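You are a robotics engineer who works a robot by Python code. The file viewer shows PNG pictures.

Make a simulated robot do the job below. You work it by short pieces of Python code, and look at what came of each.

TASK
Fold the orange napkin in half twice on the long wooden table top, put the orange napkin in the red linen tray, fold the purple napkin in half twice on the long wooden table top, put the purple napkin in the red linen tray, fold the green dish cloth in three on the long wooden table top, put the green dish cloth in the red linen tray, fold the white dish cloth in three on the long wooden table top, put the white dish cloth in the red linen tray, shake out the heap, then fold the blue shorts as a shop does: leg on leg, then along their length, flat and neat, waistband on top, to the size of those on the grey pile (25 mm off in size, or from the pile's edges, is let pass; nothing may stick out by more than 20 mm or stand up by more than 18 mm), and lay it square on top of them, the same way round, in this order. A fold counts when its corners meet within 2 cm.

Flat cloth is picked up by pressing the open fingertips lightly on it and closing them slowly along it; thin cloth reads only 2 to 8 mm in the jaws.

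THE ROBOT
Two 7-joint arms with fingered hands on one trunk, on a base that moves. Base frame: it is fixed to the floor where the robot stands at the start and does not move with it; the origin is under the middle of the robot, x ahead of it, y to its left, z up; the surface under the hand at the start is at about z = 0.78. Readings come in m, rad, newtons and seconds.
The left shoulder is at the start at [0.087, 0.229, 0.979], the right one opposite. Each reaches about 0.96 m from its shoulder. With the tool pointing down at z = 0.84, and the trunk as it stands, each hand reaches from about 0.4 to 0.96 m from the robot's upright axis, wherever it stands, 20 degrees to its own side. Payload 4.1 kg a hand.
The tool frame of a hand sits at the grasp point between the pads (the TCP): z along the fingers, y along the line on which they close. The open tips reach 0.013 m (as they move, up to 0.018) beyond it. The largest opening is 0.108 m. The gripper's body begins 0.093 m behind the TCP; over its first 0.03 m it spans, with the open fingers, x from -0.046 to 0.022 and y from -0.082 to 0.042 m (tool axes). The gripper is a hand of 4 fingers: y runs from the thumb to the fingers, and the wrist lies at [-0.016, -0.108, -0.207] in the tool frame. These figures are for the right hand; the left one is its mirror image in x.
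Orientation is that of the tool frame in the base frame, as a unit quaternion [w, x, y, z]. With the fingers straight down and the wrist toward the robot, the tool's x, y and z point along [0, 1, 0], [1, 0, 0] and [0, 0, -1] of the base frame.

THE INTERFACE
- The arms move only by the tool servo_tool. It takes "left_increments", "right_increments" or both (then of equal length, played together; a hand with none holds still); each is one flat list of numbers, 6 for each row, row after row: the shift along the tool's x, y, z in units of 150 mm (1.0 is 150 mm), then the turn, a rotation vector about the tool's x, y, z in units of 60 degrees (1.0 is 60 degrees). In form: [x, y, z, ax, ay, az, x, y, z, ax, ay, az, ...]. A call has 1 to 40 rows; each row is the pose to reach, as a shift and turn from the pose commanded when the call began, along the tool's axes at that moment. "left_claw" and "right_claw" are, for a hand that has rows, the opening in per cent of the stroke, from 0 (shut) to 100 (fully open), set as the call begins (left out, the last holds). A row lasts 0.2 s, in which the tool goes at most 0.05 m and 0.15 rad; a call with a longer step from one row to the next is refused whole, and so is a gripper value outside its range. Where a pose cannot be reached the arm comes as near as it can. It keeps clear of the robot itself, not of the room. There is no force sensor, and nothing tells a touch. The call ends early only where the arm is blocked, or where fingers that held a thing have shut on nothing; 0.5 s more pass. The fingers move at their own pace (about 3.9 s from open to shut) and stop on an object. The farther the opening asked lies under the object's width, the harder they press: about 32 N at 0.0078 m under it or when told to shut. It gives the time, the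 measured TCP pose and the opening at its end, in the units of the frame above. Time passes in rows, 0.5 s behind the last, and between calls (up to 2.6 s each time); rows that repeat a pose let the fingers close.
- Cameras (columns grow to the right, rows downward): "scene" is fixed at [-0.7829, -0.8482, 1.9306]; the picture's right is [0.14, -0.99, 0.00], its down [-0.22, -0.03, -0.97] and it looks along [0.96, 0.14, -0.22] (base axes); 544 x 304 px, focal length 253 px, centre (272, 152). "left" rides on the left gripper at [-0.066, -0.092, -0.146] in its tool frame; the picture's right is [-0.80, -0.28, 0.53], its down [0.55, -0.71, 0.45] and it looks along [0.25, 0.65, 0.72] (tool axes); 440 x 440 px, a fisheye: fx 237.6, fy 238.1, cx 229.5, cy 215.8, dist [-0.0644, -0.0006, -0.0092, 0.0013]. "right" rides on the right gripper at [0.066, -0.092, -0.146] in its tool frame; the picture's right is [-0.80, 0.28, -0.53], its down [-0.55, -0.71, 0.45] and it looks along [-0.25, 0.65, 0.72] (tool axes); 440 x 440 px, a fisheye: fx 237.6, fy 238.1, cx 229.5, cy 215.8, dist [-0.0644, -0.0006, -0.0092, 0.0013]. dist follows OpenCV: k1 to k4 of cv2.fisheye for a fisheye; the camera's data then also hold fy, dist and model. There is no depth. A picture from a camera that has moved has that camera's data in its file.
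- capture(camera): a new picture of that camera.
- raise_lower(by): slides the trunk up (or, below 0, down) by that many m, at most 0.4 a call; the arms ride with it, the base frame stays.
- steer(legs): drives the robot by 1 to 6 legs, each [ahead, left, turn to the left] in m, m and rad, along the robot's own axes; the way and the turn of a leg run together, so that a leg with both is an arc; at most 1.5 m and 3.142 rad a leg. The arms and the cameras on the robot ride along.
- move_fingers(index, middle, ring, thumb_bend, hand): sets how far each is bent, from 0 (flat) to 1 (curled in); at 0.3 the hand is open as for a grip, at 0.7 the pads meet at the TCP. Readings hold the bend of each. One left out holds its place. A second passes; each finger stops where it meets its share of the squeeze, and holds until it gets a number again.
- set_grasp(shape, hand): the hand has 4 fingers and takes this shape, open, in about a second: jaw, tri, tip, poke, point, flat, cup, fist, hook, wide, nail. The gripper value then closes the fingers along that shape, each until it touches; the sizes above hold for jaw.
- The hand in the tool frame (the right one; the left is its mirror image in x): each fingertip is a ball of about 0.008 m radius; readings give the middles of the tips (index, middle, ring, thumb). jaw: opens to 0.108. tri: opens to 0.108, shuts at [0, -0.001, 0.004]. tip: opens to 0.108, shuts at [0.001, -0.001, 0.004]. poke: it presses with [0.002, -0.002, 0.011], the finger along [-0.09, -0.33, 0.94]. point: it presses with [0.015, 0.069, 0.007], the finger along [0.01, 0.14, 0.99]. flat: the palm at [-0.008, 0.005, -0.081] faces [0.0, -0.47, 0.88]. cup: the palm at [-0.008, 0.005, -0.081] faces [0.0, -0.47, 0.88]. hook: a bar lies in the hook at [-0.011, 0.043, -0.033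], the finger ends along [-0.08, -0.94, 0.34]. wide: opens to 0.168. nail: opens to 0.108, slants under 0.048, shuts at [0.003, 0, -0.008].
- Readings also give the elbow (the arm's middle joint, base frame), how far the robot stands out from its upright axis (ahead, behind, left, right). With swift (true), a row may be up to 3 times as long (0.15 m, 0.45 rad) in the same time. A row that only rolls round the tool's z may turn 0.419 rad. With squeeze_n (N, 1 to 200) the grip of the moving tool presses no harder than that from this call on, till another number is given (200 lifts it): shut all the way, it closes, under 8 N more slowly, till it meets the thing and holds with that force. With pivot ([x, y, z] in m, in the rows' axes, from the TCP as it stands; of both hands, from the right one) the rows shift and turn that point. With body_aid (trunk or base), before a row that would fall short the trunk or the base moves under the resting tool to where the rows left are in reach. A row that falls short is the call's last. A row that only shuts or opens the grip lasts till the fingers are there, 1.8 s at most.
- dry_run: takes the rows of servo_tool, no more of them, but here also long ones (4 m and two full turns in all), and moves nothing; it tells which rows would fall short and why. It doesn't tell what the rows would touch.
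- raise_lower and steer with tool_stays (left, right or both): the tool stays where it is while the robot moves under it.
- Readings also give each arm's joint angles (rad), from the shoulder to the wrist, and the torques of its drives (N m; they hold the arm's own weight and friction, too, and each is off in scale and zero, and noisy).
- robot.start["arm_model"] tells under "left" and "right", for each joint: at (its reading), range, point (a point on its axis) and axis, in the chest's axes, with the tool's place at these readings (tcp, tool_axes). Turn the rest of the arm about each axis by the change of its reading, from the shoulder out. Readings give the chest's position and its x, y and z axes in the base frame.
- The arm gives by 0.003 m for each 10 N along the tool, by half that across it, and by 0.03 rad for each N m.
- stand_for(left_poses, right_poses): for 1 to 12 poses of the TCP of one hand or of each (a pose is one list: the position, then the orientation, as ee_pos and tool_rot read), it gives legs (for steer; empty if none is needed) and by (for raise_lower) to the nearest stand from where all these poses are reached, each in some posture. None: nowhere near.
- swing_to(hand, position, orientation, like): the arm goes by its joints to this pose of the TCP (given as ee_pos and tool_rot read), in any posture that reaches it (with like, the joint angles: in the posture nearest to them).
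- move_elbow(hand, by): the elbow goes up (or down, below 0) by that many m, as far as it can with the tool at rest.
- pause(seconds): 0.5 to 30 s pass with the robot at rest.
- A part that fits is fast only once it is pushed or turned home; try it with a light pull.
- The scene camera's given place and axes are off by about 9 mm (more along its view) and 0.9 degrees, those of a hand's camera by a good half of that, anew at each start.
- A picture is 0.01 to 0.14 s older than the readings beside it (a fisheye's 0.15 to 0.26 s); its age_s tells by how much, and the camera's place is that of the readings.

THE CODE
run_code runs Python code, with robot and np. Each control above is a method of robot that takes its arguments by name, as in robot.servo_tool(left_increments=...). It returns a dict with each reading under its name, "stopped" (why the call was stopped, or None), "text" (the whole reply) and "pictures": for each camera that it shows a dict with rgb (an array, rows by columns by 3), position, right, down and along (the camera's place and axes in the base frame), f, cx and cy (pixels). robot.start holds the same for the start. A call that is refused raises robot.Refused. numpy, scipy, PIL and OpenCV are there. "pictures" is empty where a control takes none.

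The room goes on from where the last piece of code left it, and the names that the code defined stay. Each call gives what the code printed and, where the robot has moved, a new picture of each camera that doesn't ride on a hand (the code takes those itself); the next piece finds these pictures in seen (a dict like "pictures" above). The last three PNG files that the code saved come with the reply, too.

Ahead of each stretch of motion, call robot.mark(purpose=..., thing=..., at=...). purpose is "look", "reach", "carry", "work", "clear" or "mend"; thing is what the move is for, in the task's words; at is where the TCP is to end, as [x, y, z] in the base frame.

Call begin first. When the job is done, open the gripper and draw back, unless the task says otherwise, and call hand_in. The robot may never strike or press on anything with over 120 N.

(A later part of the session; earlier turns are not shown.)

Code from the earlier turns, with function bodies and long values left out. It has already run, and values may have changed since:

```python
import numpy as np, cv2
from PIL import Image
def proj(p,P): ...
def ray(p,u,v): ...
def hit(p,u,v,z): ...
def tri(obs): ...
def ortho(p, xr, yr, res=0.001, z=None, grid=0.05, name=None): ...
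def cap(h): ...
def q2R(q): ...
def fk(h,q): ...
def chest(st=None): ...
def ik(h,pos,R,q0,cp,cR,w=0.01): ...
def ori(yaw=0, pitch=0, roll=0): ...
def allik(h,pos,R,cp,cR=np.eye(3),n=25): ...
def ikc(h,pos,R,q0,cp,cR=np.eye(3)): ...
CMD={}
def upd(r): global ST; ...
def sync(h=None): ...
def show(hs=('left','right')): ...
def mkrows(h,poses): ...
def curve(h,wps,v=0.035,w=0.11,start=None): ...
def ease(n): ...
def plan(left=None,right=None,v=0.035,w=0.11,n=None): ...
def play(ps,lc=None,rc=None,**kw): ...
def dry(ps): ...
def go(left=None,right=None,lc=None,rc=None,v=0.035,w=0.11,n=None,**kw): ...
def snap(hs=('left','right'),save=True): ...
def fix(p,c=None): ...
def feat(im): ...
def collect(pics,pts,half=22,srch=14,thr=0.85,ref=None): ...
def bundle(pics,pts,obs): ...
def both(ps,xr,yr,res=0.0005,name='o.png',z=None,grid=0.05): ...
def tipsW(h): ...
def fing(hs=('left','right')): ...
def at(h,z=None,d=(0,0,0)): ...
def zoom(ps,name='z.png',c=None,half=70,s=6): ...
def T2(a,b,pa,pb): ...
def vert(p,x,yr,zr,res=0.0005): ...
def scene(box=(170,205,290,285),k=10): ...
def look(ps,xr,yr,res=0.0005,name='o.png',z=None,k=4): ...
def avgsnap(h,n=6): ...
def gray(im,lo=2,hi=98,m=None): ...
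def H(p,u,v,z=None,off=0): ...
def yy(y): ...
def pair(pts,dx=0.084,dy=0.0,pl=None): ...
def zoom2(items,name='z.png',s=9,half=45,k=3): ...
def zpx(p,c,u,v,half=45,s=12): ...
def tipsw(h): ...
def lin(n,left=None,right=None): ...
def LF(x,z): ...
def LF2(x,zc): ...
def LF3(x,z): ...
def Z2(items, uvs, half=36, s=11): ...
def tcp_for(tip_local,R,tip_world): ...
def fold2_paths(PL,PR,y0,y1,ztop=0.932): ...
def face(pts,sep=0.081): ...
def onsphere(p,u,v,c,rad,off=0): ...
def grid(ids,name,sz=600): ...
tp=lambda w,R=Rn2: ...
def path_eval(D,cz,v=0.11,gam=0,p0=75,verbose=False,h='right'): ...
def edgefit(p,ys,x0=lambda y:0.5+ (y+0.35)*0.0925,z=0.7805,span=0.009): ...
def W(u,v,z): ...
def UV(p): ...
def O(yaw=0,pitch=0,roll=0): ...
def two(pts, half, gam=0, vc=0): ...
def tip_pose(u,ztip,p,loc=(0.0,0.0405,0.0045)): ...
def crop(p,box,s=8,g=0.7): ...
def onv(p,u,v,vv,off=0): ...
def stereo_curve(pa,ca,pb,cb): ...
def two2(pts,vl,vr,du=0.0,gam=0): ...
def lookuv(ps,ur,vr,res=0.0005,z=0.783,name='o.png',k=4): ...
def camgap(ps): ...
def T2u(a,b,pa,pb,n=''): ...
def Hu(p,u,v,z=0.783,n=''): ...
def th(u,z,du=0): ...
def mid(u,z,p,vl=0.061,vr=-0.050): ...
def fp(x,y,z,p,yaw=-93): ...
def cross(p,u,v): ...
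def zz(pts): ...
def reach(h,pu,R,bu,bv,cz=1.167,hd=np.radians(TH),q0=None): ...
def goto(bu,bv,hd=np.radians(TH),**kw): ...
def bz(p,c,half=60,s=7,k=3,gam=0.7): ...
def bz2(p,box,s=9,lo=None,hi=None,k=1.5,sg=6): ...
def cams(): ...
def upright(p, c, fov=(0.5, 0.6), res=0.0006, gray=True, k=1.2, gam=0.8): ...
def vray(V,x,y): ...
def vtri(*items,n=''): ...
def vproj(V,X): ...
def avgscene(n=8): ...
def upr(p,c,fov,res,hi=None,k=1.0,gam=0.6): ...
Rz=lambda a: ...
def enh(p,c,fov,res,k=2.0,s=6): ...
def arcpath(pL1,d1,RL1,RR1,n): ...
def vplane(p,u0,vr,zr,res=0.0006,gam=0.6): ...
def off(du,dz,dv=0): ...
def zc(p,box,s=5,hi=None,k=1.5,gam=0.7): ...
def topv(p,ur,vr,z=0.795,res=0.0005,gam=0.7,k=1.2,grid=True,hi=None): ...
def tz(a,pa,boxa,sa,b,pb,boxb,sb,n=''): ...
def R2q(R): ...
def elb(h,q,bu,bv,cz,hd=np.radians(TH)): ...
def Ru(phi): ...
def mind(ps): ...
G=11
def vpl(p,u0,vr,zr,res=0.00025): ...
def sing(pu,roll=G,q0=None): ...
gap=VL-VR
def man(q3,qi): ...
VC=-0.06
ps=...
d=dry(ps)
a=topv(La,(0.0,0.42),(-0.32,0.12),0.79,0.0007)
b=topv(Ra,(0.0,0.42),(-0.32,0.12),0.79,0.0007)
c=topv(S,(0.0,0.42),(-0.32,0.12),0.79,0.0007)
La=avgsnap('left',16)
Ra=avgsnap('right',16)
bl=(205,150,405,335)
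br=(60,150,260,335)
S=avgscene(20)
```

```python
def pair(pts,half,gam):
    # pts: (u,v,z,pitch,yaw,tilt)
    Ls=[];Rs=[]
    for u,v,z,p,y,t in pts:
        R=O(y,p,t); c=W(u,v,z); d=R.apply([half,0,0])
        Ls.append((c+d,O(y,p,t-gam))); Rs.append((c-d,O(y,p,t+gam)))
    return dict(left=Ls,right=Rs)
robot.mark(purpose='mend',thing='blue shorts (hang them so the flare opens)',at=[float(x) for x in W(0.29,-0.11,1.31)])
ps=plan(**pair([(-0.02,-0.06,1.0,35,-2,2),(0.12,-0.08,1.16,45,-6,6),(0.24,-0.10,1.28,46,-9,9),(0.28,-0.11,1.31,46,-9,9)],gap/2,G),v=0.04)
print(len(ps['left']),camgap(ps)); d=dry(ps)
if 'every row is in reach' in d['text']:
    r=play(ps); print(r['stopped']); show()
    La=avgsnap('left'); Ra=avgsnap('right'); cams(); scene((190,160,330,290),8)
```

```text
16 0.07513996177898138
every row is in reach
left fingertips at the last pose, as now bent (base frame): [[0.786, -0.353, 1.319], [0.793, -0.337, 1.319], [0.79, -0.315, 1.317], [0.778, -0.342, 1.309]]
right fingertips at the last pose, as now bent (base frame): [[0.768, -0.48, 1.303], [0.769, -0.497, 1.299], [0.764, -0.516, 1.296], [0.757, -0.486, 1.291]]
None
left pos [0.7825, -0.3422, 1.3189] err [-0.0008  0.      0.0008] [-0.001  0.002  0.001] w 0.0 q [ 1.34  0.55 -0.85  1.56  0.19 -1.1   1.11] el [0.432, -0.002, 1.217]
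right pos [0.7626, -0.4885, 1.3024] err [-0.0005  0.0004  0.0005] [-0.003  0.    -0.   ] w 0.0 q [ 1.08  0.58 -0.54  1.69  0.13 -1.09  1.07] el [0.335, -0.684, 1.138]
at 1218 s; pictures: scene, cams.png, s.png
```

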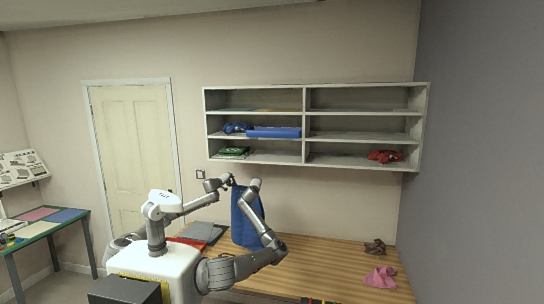

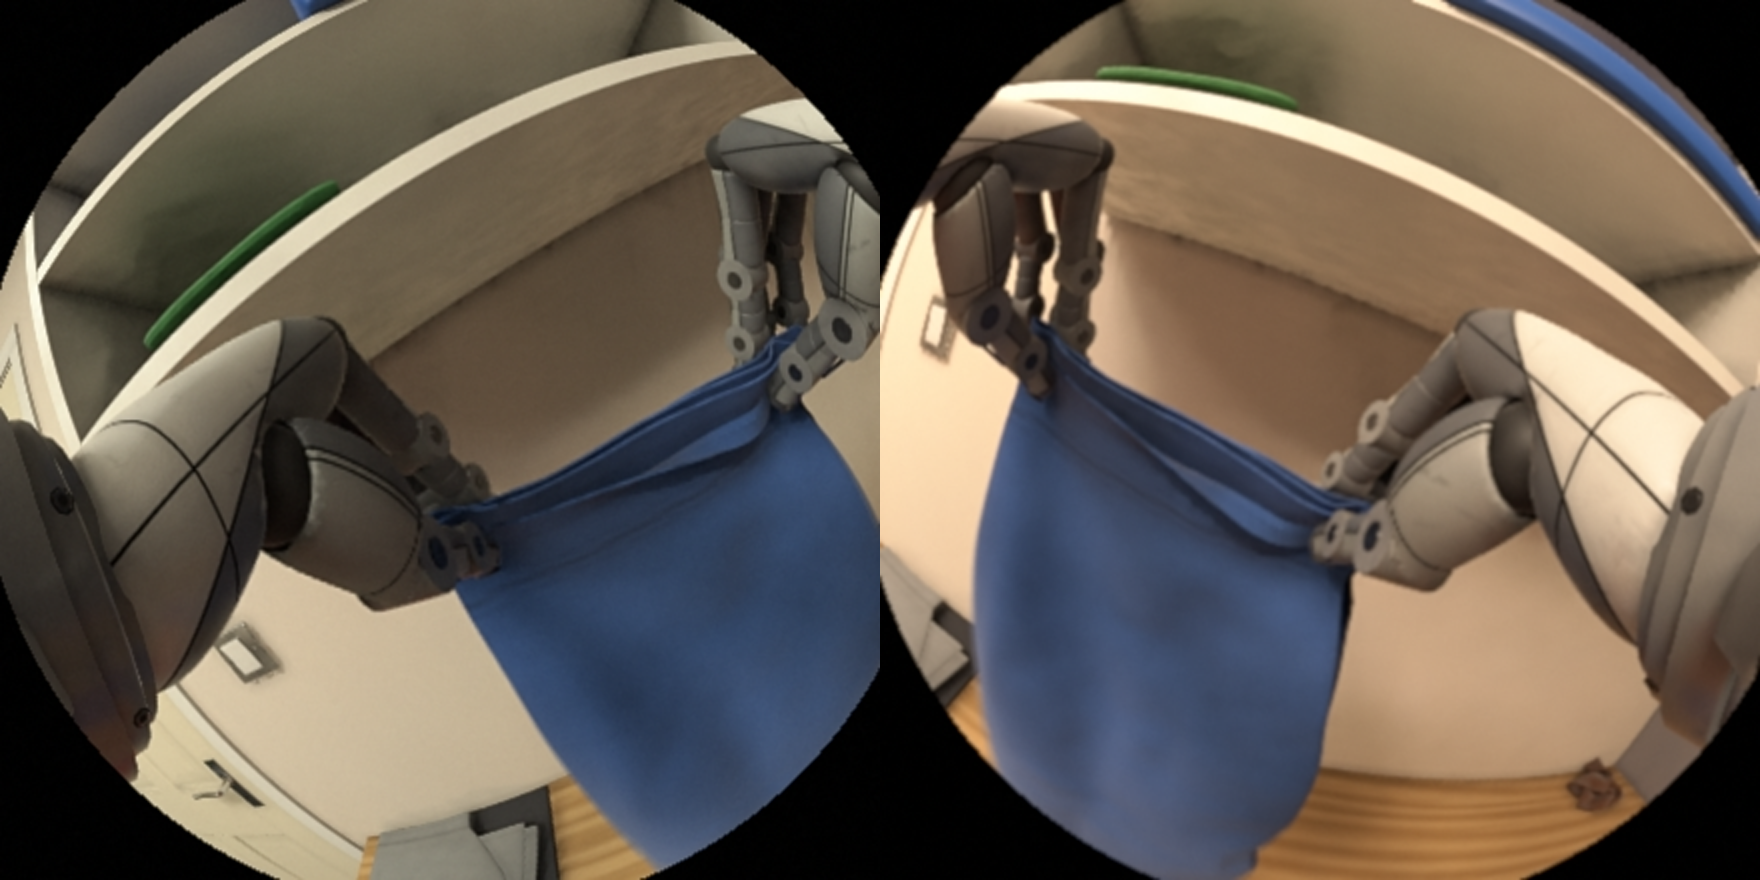

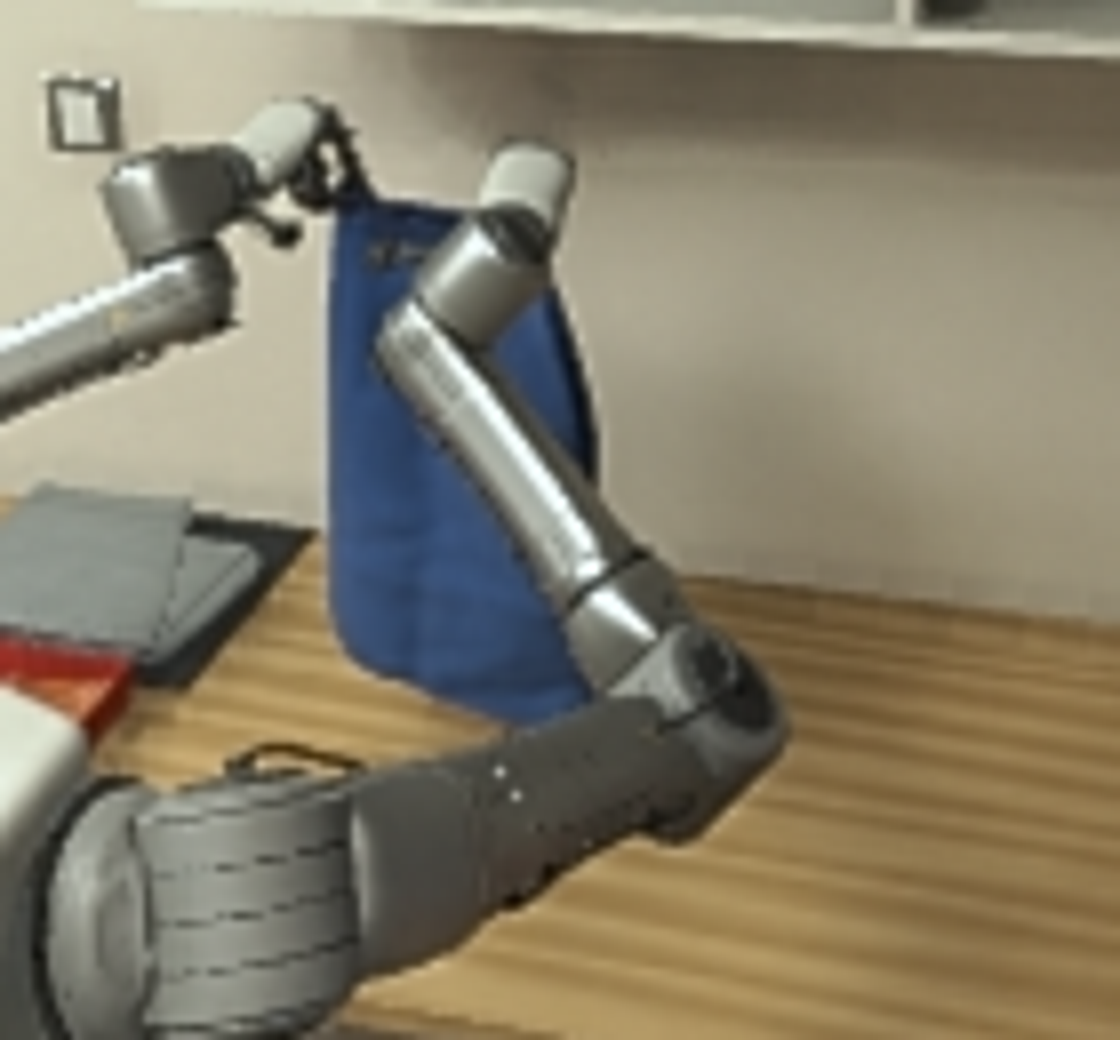

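```python
La=avgsnap('left',4); Ra=avgsnap('right',4)
Image.fromarray(np.hstack([zc(La,(200,180,440,440),4),zc(Ra,(20,180,260,440),4)])).save('z.png')
S=avgscene(8); S['hand']='scene'
Image.fromarray(vpl(S,0.35,(0.10,-0.35),(1.36,0.78),0.0006)).save('v.png')
```

```text
at 1220 s; pictures: z.png, v.png
```

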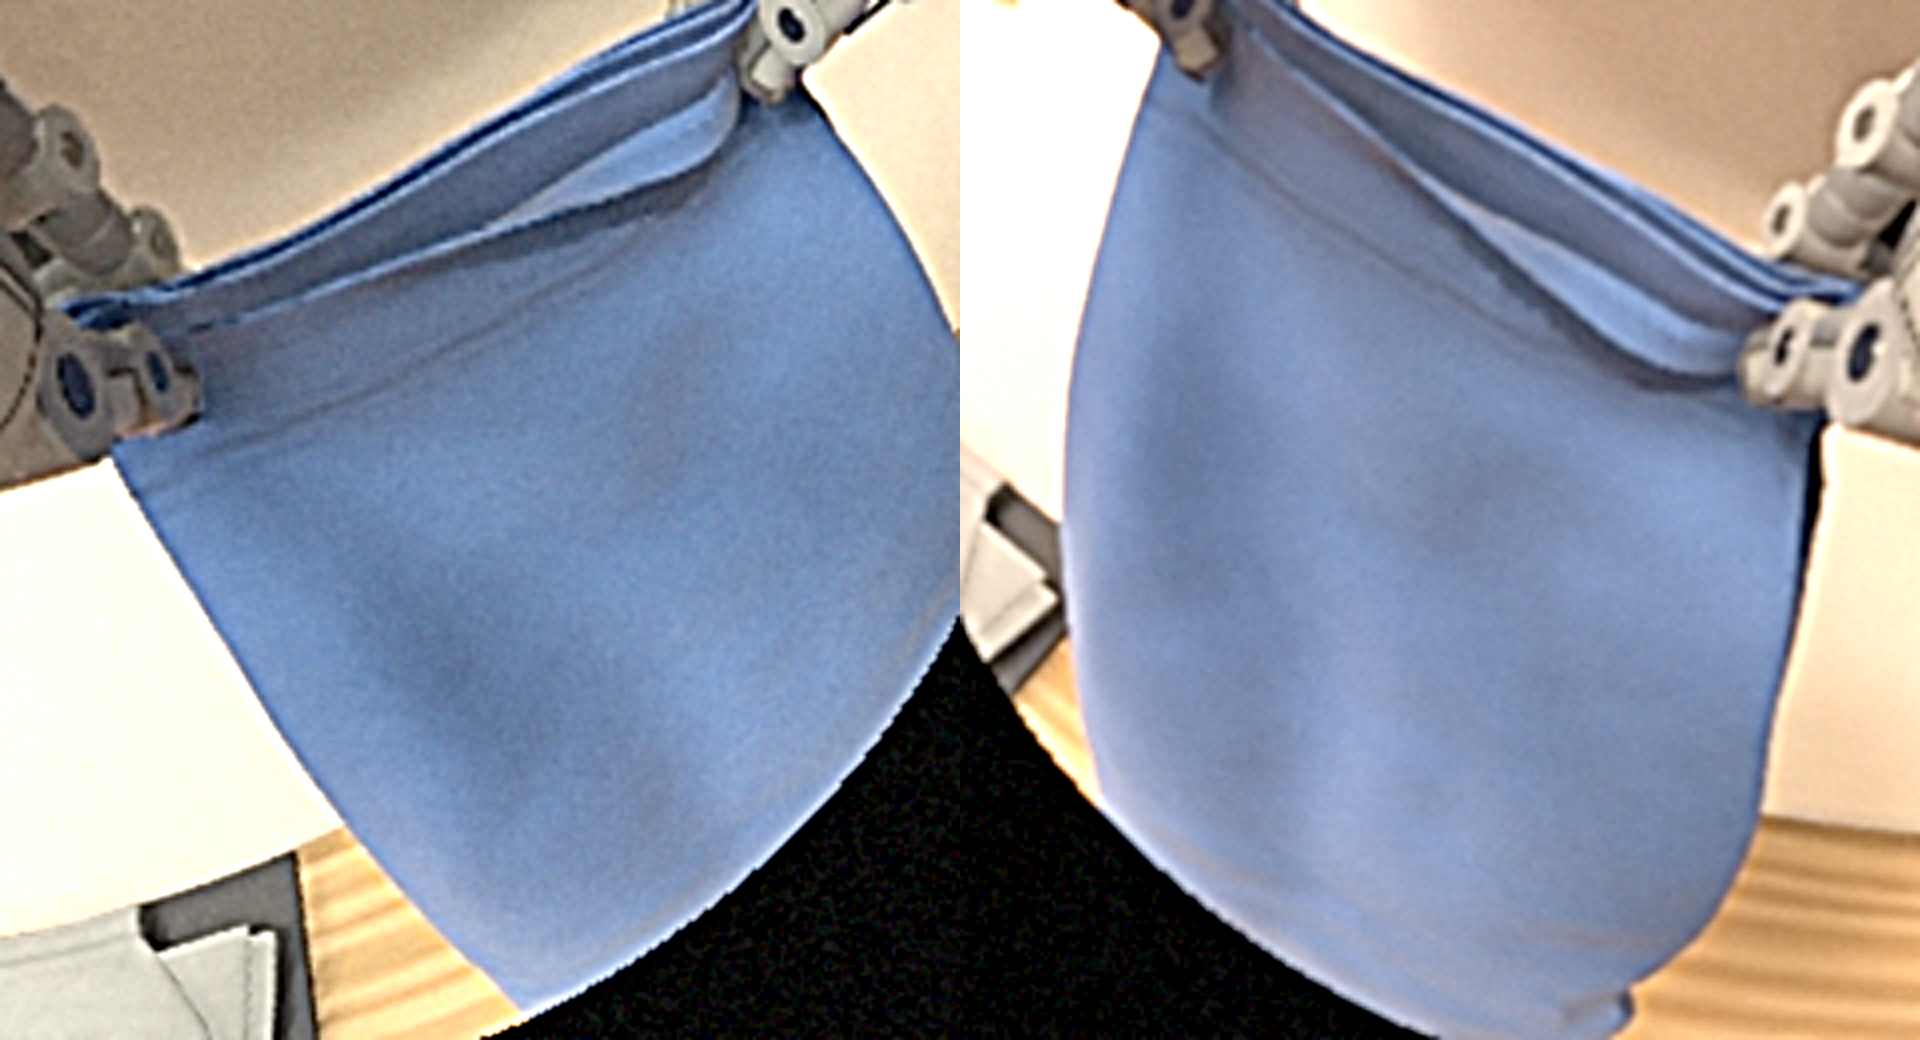

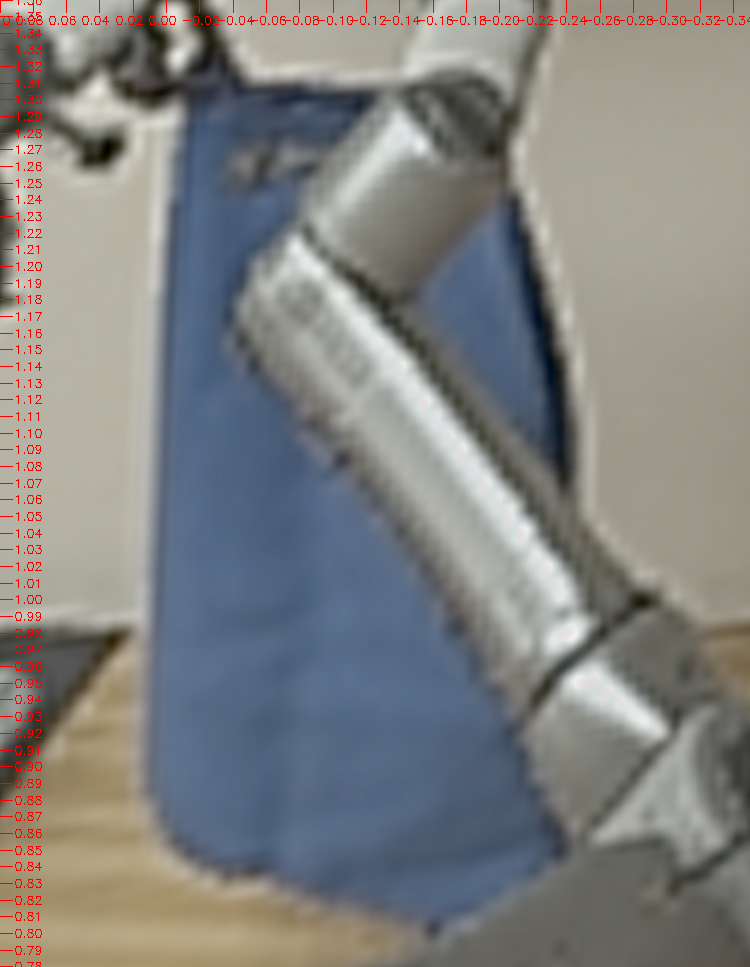

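```python
robot.mark(purpose='work',thing='blue shorts (lay flat, leg on leg)',at=[float(x) for x in W(0.03,-0.05,0.88)])
r=goto(-0.48,-0.055); show()
c=UV((CMD['left'][0]+CMD['right'][0])/2); print(c)
tv=lambda u: c[1]+(0.385-u)*np.tan(np.radians(9))
pts=[(0.385,tv(0.385),1.285,52,-9,9),(0.37,tv(0.37),1.262,54,-9,9),(0.325,tv(0.325),1.228,54,-9,9),(0.24,tv(0.24),1.15,52,-9,9),(0.13,tv(0.13),1.03,46,-8,8),(0.07,tv(0.07),0.95,36,-5,6),(0.03,tv(0.03),0.89,24,-1,2)]
ps=plan(**pair(pts,gap/2,G),v=0.035); print(np.round(pts,3))
print(len(ps['left']),camgap(ps)); d=dry(ps)
```

```text
None [-0.483 -0.052  0.   ] -0.097 [array([ 0.361, -0.036,  1.319]), array([ 0.355, -0.184,  1.303])]
left pos [0.8611, -0.3498, 1.3186] err [0. 0. 0.] [0. 0. 0.] w 0.0 q [ 1.34  0.55 -0.85  1.56  0.18 -1.1   1.11] el [0.511, -0.01, 1.217]
right pos [0.8412, -0.4961, 1.3027] err [0. 0. 0.] [0. 0. 0.] w 0.0 q [ 1.08  0.58 -0.54  1.69  0.13 -1.09  1.07] el [0.415, -0.6929, 1.137]
[ 0.3583 -0.1101  1.3106]
[[ 0.385 -0.11   1.285 52.    -9.     9.   ]
 [ 0.37  -0.108  1.262 54.    -9.     9.   ]
 [ 0.325 -0.101  1.228 54.    -9.     9.   ]
 [ 0.24  -0.087  1.15  52.    -9.     9.   ]
 [ 0.13  -0.07   1.03  46.    -8.     8.   ]
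 [ 0.07  -0.06   0.95  36.    -5.     6.   ]
 [ 0.03  -0.054  0.89  24.    -1.     2.   ]]
19 0.07484563131482878
every row is in reach
left fingertips at the last pose, as now bent (base frame): [[0.541, -0.273, 0.891], [0.547, -0.256, 0.889], [0.542, -0.235, 0.887], [0.529, -0.262, 0.885]]
right fingertips at the last pose, as now bent (base frame): [[0.527, -0.401, 0.886], [0.529, -0.419, 0.882], [0.523, -0.438, 0.881], [0.513, -0.409, 0.88]]
at 1222 s; pictures: scene
```

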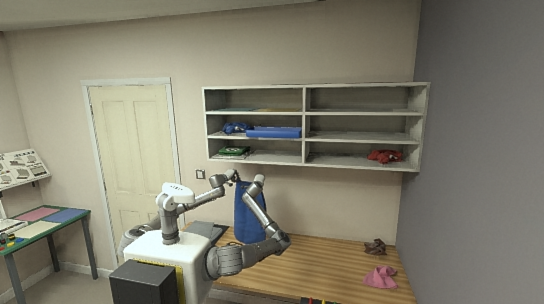

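```python
r=play(ps); print(r['stopped']); show()
La=avgsnap('left',10); Ra=avgsnap('right',10); cams()
S=avgscene(); S['hand']='scene'
a=topv(La,(0.05,0.52),(-0.34,0.12),0.79,0.0007); b=topv(Ra,(0.05,0.52),(-0.34,0.12),0.79,0.0007); c=topv(S,(0.05,0.52),(-0.34,0.12),0.79,0.0007)
Image.fromarray(np.hstack([a,b,c])).save('t.png')
```

```text
None
left pos [0.5365, -0.2617, 0.8919] err [-0.0002  0.0006 -0.0005] [-0.004  0.004 -0.002] w 0.0 q [ 0.34  0.61 -1.12  2.25 -0.43 -1.36  1.38] el [0.275, 0.118, 0.94]
right pos [0.5216, -0.4095, 0.8875] err [-0.0008  0.001  -0.0001] [0.002 0.    0.002] w 0.0 q [ 0.14  0.45 -0.9   2.23 -0.44 -1.22  1.16] el [0.128, -0.682, 0.894]
at 1230 s; pictures: scene, cams.png, t.png
```

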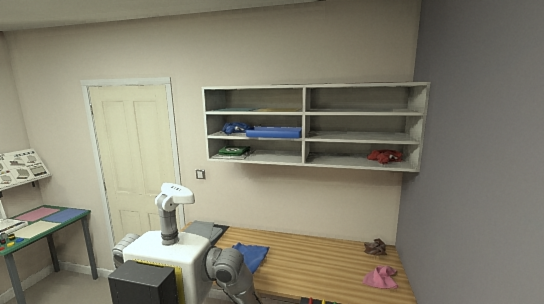

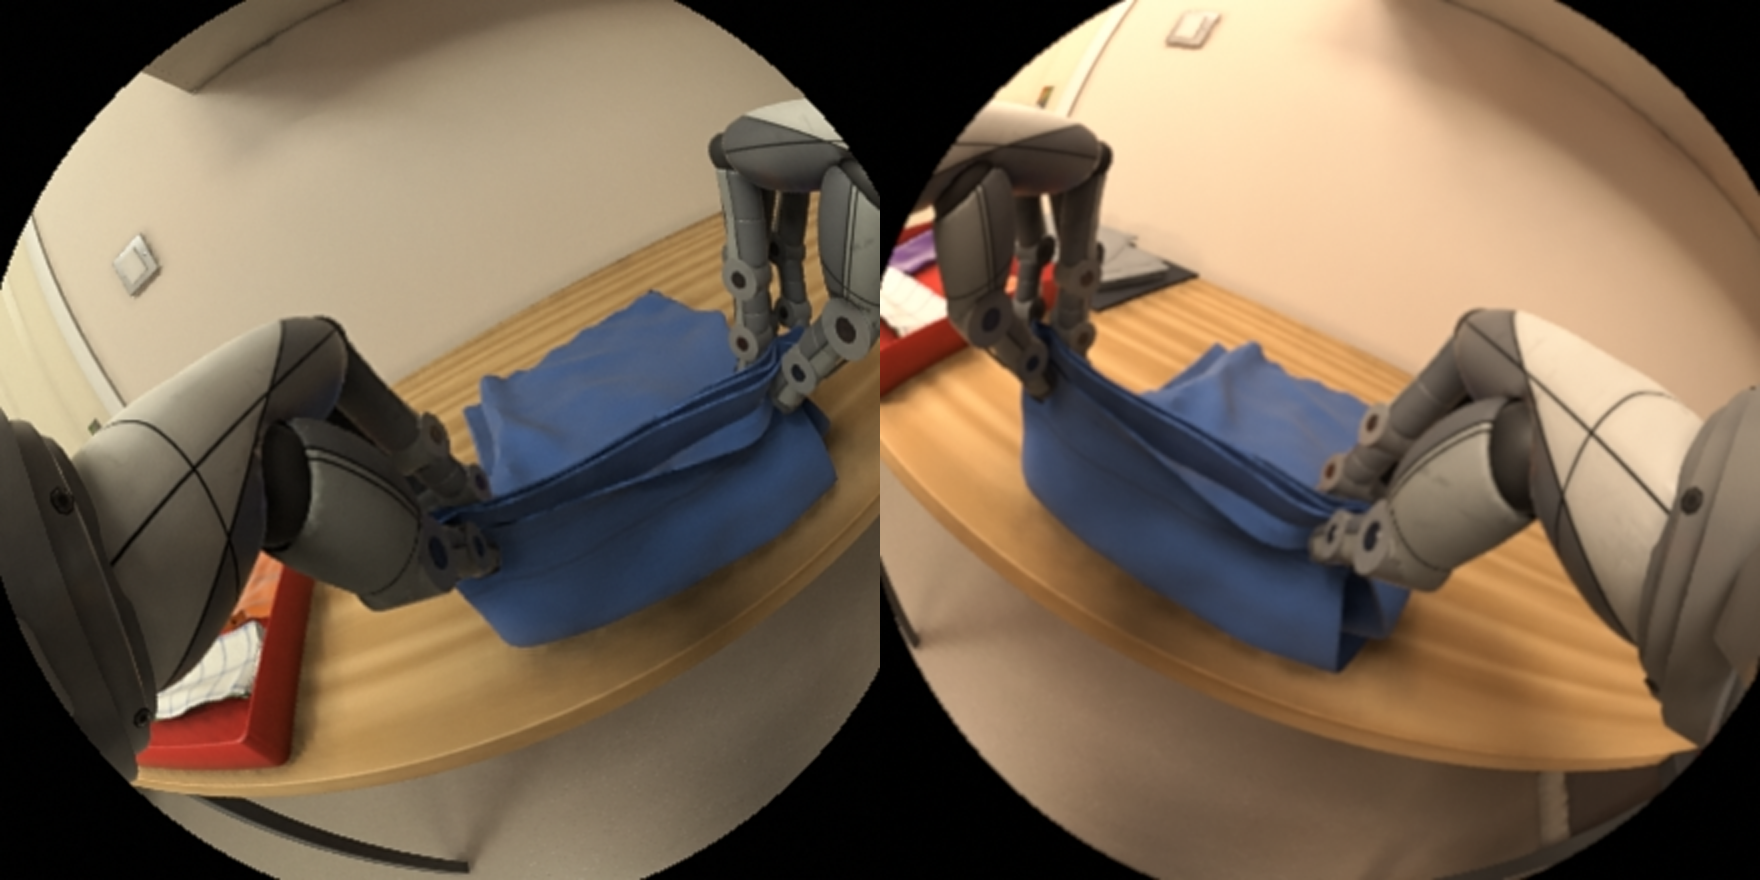

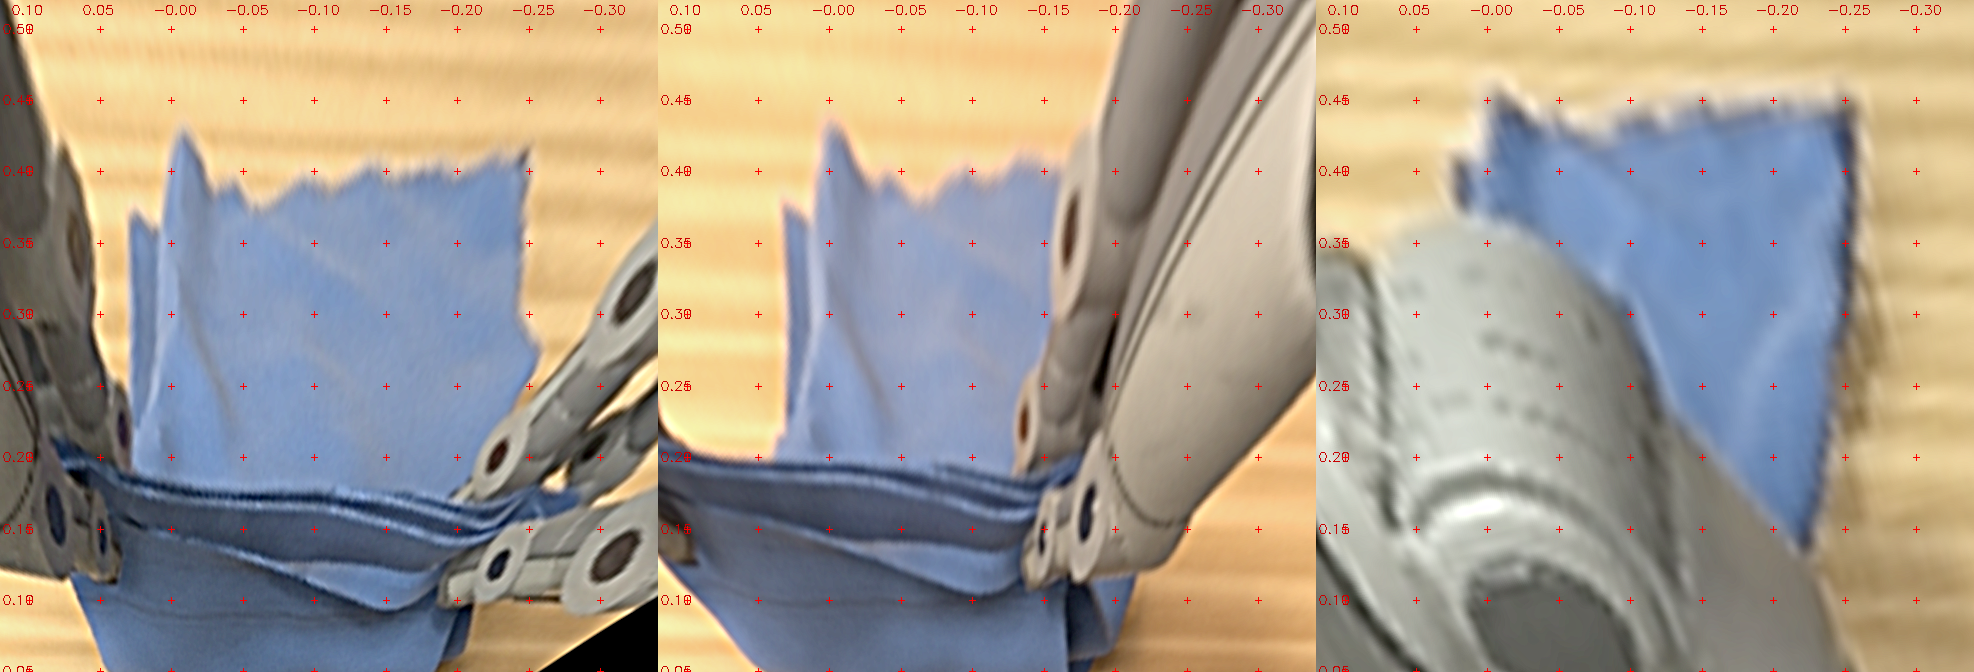

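```python
VC=-0.059
for cz_ in (1.244,1.167):
  for D in (0.40,0.36,0.33):
    out=[]
    for (u,z,p) in [(0.25,1.01,10),(0.38,0.92,-15),(0.45,0.84,-25),(0.49,0.83,-25),(0.45,0.84,-35),(0.49,0.83,-35)]:
        q,e,m=reach('left',(u,VC+gap/2,z),O(0,p,-G),-D,-0.052,cz_); out.append((round(e,3),round(m,2),round(q[3],2),round(q[5],2)))
    print(cz_,D,[tuple(float(x) for x in o) for o in out])
Image.fromarray(np.hstack([zc(La,bl,5),zc(Ra,(60,150,280,345),5)[:925]])).save('z.png')
```

```text
1.244 0.4 [(0.0, 0.41, 2.1, -1.42), (0.0, 0.84, 1.24, -1.16), (0.33, 0.33, 0.37, -0.92), (0.617, 0.33, 0.37, -0.81), (0.577, 0.33, 0.37, -1.02), (0.857, 0.33, 0.37, -0.9)]
1.244 0.36 [(0.0, 0.29, 2.22, -1.5), (0.0, 0.83, 1.45, -1.18), (0.07, 0.34, 0.37, -1.02), (0.349, 0.33, 0.37, -0.9), (0.32, 0.33, 0.37, -1.11), (0.594, 0.33, 0.37, -1.0)]
1.244 0.33 [(0.001, 0.2, 2.31, -1.57), (0.0, 0.79, 1.59, -1.22), (0.0, 0.7, 0.79, -1.16), (0.153, 0.34, 0.37, -0.97), (0.13, 0.34, 0.37, -1.18), (0.401, 0.33, 0.37, -1.06)]
1.167 0.4 [(0.0, 0.36, 2.15, -1.53), (0.0, 0.74, 1.31, -1.27), (0.219, 0.33, 0.37, -1.07), (0.495, 0.33, 0.37, -0.95), (0.47, 0.33, 0.37, -1.16), (0.742, 0.33, 0.37, -1.04)]
1.167 0.36 [(0.0, 0.23, 2.28, -1.59), (0.0, 0.65, 1.51, -1.36), (0.001, 0.57, 0.61, -1.23), (0.23, 0.33, 0.37, -1.05), (0.213, 0.33, 0.37, -1.25), (0.481, 0.33, 0.37, -1.14)]
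1.167 0.33 [(0.002, 0.15, 2.37, -1.71), (0.001, 0.67, 1.65, -1.34), (0.0, 0.76, 0.98, -1.25), (0.035, 0.35, 0.38, -1.13), (0.023, 0.35, 0.39, -1.33), (0.288, 0.33, 0.37, -1.21)]
at 1230 s; pictures: none, as the robot has not moved
```

```python
robot.mark(purpose='work',thing='blue shorts (draw nearer for the second fold)',at=[float(x) for x in W(-0.14,-0.05,0.89)])
r=goto(-0.65,-0.047); show()
La=avgsnap('left',10); Ra=avgsnap('right',10); cams()
S=avgscene(); S['hand']='scene'
a=topv(La,(-0.05,0.36),(-0.34,0.12),0.79,0.0007); b=topv(Ra,(-0.05,0.36),(-0.34,0.12),0.79,0.0007); c=topv(S,(-0.05,0.36),(-0.34,0.12),0.79,0.0007)
Image.fromarray(np.hstack([a,b,c])).save('t.png')
```

```text
None [-0.651 -0.05   0.   ] -0.093 [array([-0.137,  0.026,  0.892]), array([-0.138, -0.123,  0.887])]
left pos [0.3707, -0.2411, 0.8917] err [0. 0. 0.] [0. 0. 0.] w 0.0 q [ 0.34  0.61 -1.12  2.25 -0.43 -1.36  1.38] el [0.1081, 0.138, 0.94]
right pos [0.3562, -0.3894, 0.8872] err [0. 0. 0.] [0. 0. 0.] w 0.0 q [ 0.14  0.45 -0.9   2.23 -0.44 -1.22  1.16] el [-0.038, -0.662, 0.894]
at 1232 s; pictures: scene, cams.png, t.png
```

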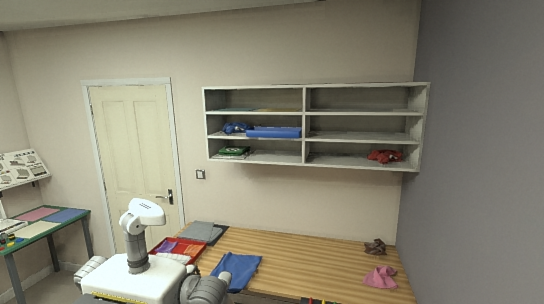

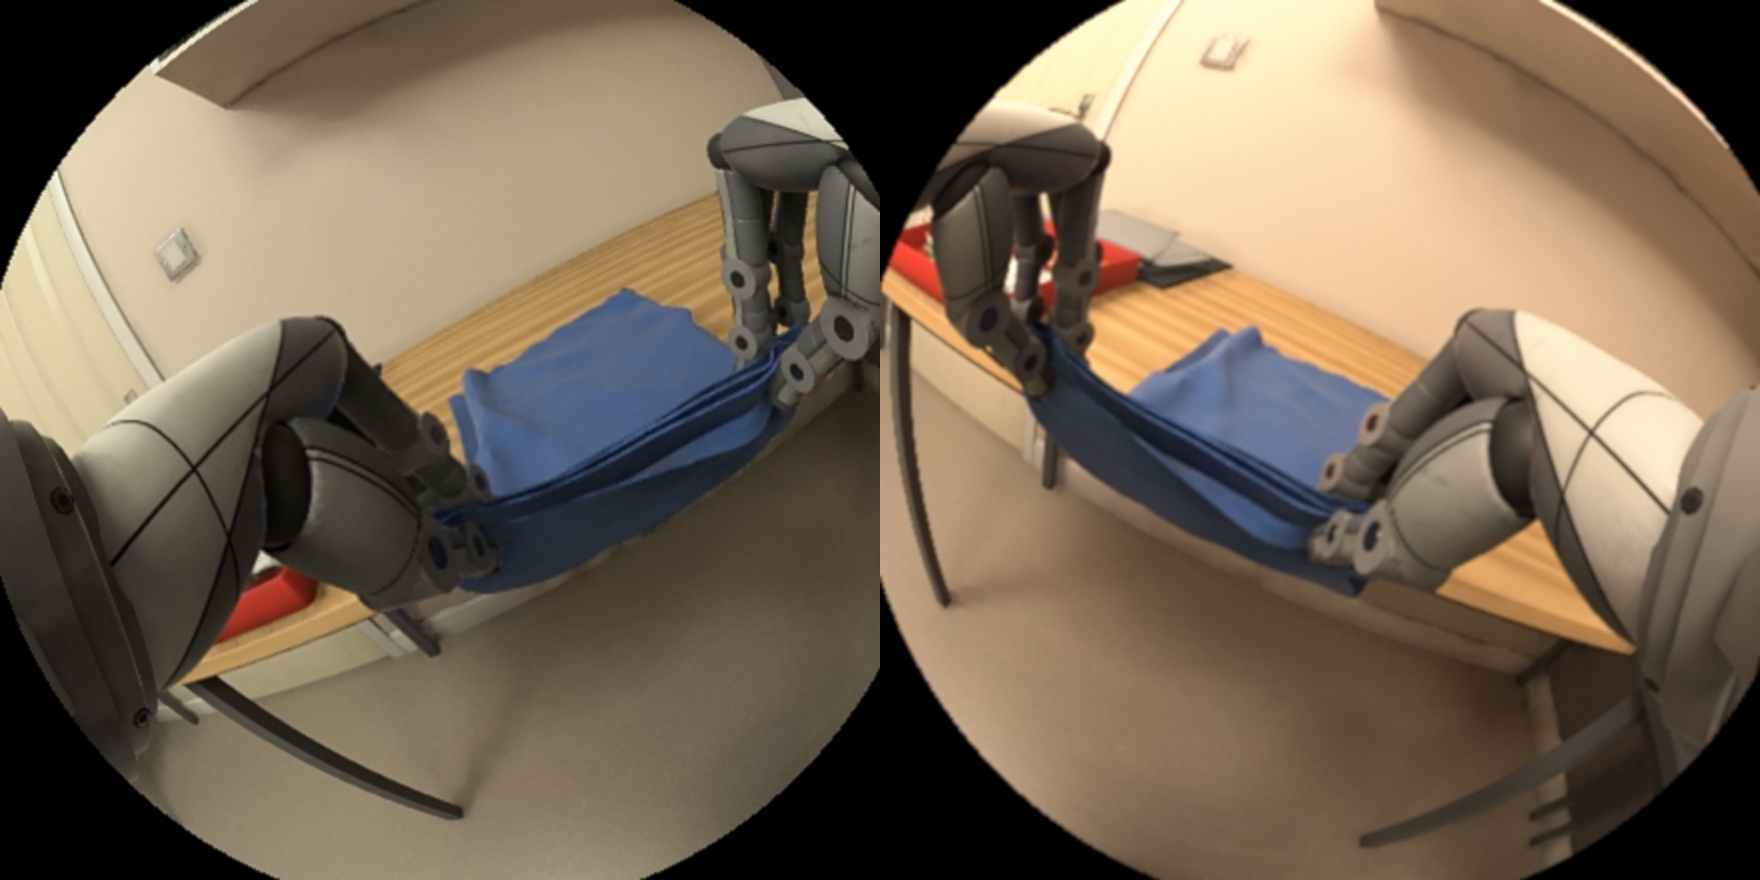

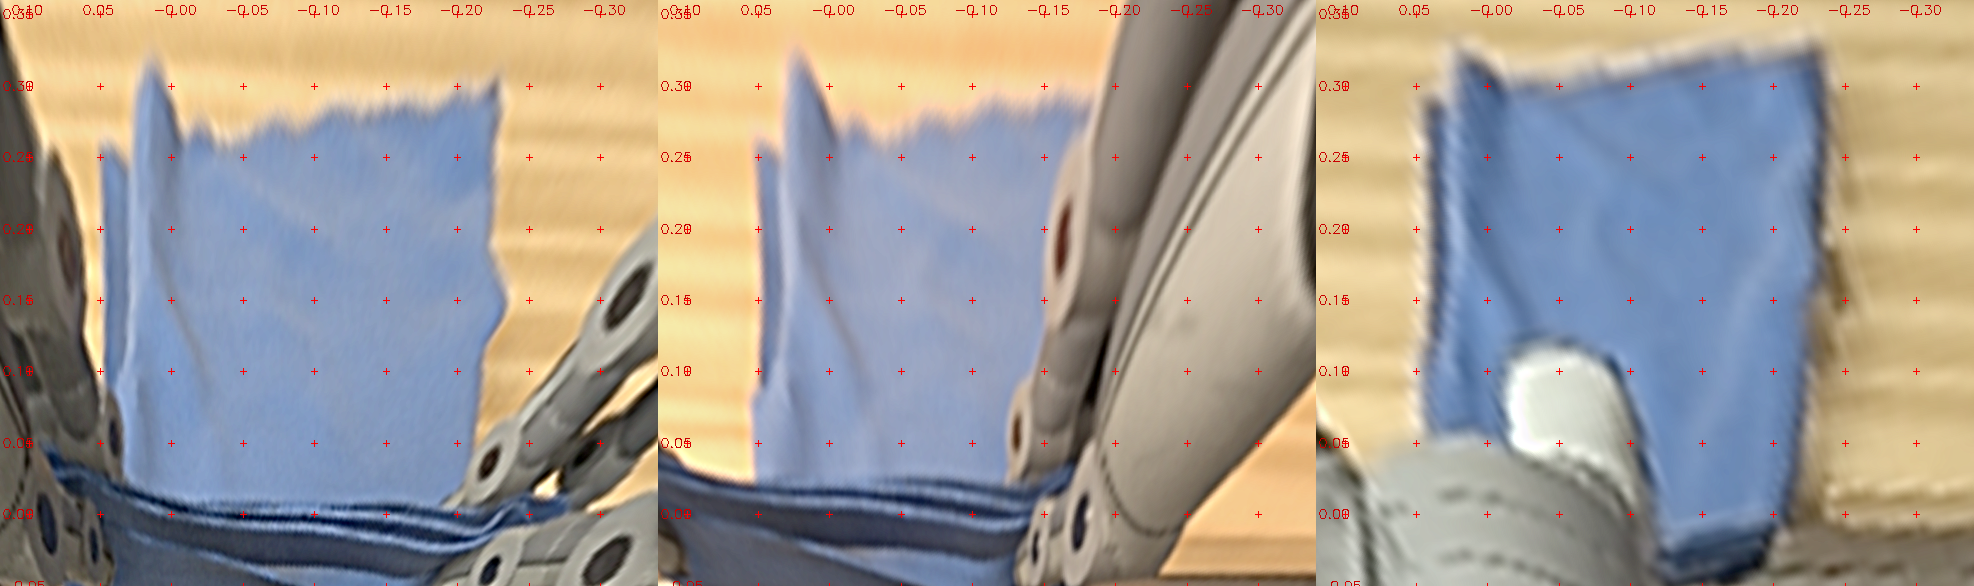

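```python
PSI=8.0; e1=np.array([np.cos(np.radians(PSI)),np.sin(np.radians(PSI))]); AP=np.array([0.081,-0.051])
def fp(s,z,p,y=PSI,t=0): c=AP+s*e1; return (c[0],c[1],z,p,y,t)
for D in (0.46,0.44,0.42):
    out=[]
    for a in [fp(0.09,1.005,5),fp(0.21,0.875,-25),fp(0.236,0.83,-28),fp(0.27,0.83,-26)]:
        P=pair([a],gap/2,G)
        for h in P:
            q,e,m=reach(h,UV(P[h][0][0]),P[h][0][1],-D,-0.03,1.244); out.append((h[0],round(float(e),3),round(float(m),2),round(float(q[3]),2)))
    print(D,out)
robot.mark(purpose='work',thing='blue shorts (second fold, waistband on top)',at=[float(x) for x in W(*fp(0.236,0.83,0)[:3])])
ps=plan(**pair([fp(-0.18,0.945,18,5),fp(-0.125,1.0,8,8)],gap/2,G),v=0.03)
print(len(ps['left']),camgap(ps)); d=dry(ps)
```

```text
0.46 [('l', 0.001, 0.34, 2.17), ('r', 0.001, 0.41, 2.1), ('l', 0.0, 0.79, 1.27), ('r', 0.0, 0.75, 1.01), ('l', 0.0, 0.77, 0.91), ('r', 0.055, 0.34, 0.38), ('l', 0.001, 0.54, 0.57), ('r', 0.225, 0.33, 0.37)]
0.44 [('l', 0.0, 0.29, 2.23), ('r', 0.0, 0.34, 2.17), ('l', 0.0, 0.77, 1.38), ('r', 0.0, 0.73, 1.15), ('l', 0.0, 0.8, 1.07), ('r', 0.0, 0.65, 0.69), ('l', 0.0, 0.75, 0.85), ('r', 0.097, 0.34, 0.37)]
0.42 [('l', 0.001, 0.22, 2.29), ('r', 0.001, 0.28, 2.23), ('l', 0.0, 0.76, 1.48), ('r', 0.001, 0.71, 1.27), ('l', 0.0, 0.8, 1.21), ('r', 0.0, 0.74, 0.92), ('l', 0.0, 0.82, 1.03), ('r', 0.001, 0.53, 0.57)]
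7 0.07471709605825443
every row is in reach
left fingertips at the last pose, as now bent (base frame): [[0.457, -0.28, 0.998], [0.459, -0.263, 0.994], [0.451, -0.243, 0.994], [0.442, -0.272, 0.995]]
right fingertips at the last pose, as now bent (base frame): [[0.462, -0.409, 0.997], [0.464, -0.427, 0.993], [0.462, -0.446, 0.994], [0.447, -0.419, 0.994]]
at 1232 s; pictures: scene
```

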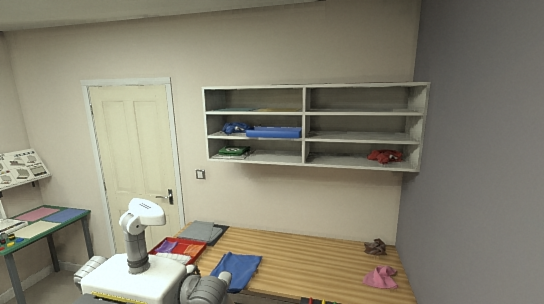

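```python
r=play(ps); print(r['stopped']); show()
La=avgsnap('left',10); Ra=avgsnap('right',10); cams()
S=avgscene(); S['hand']='scene'
a=topv(La,(-0.05,0.36),(-0.34,0.12),0.79,0.0007); b=topv(Ra,(-0.05,0.36),(-0.34,0.12),0.79,0.0007); c=topv(S,(-0.05,0.36),(-0.34,0.12),0.79,0.0007)
Image.fromarray(np.hstack([a,b,c])).save('t.png')
```

```text
None
left pos [0.4518, -0.2704, 1.0002] err [-0.0005 -0.0007  0.0002] [-0.001 -0.001 -0.002] w 0.0 q [ 0.68  0.41 -0.79  2.19  0.14 -1.81  1.28] el [0.226, 0.038, 0.982]
right pos [0.459, -0.4189, 1.0009] err [-0.0002 -0.0004  0.0009] [ 0.002  0.    -0.001] w 0.0 q [ 0.63  0.56 -0.64  2.19  0.41 -1.55  0.99] el [0.139, -0.695, 0.995]
at 1234 s; pictures: scene, cams.png, t.png
```

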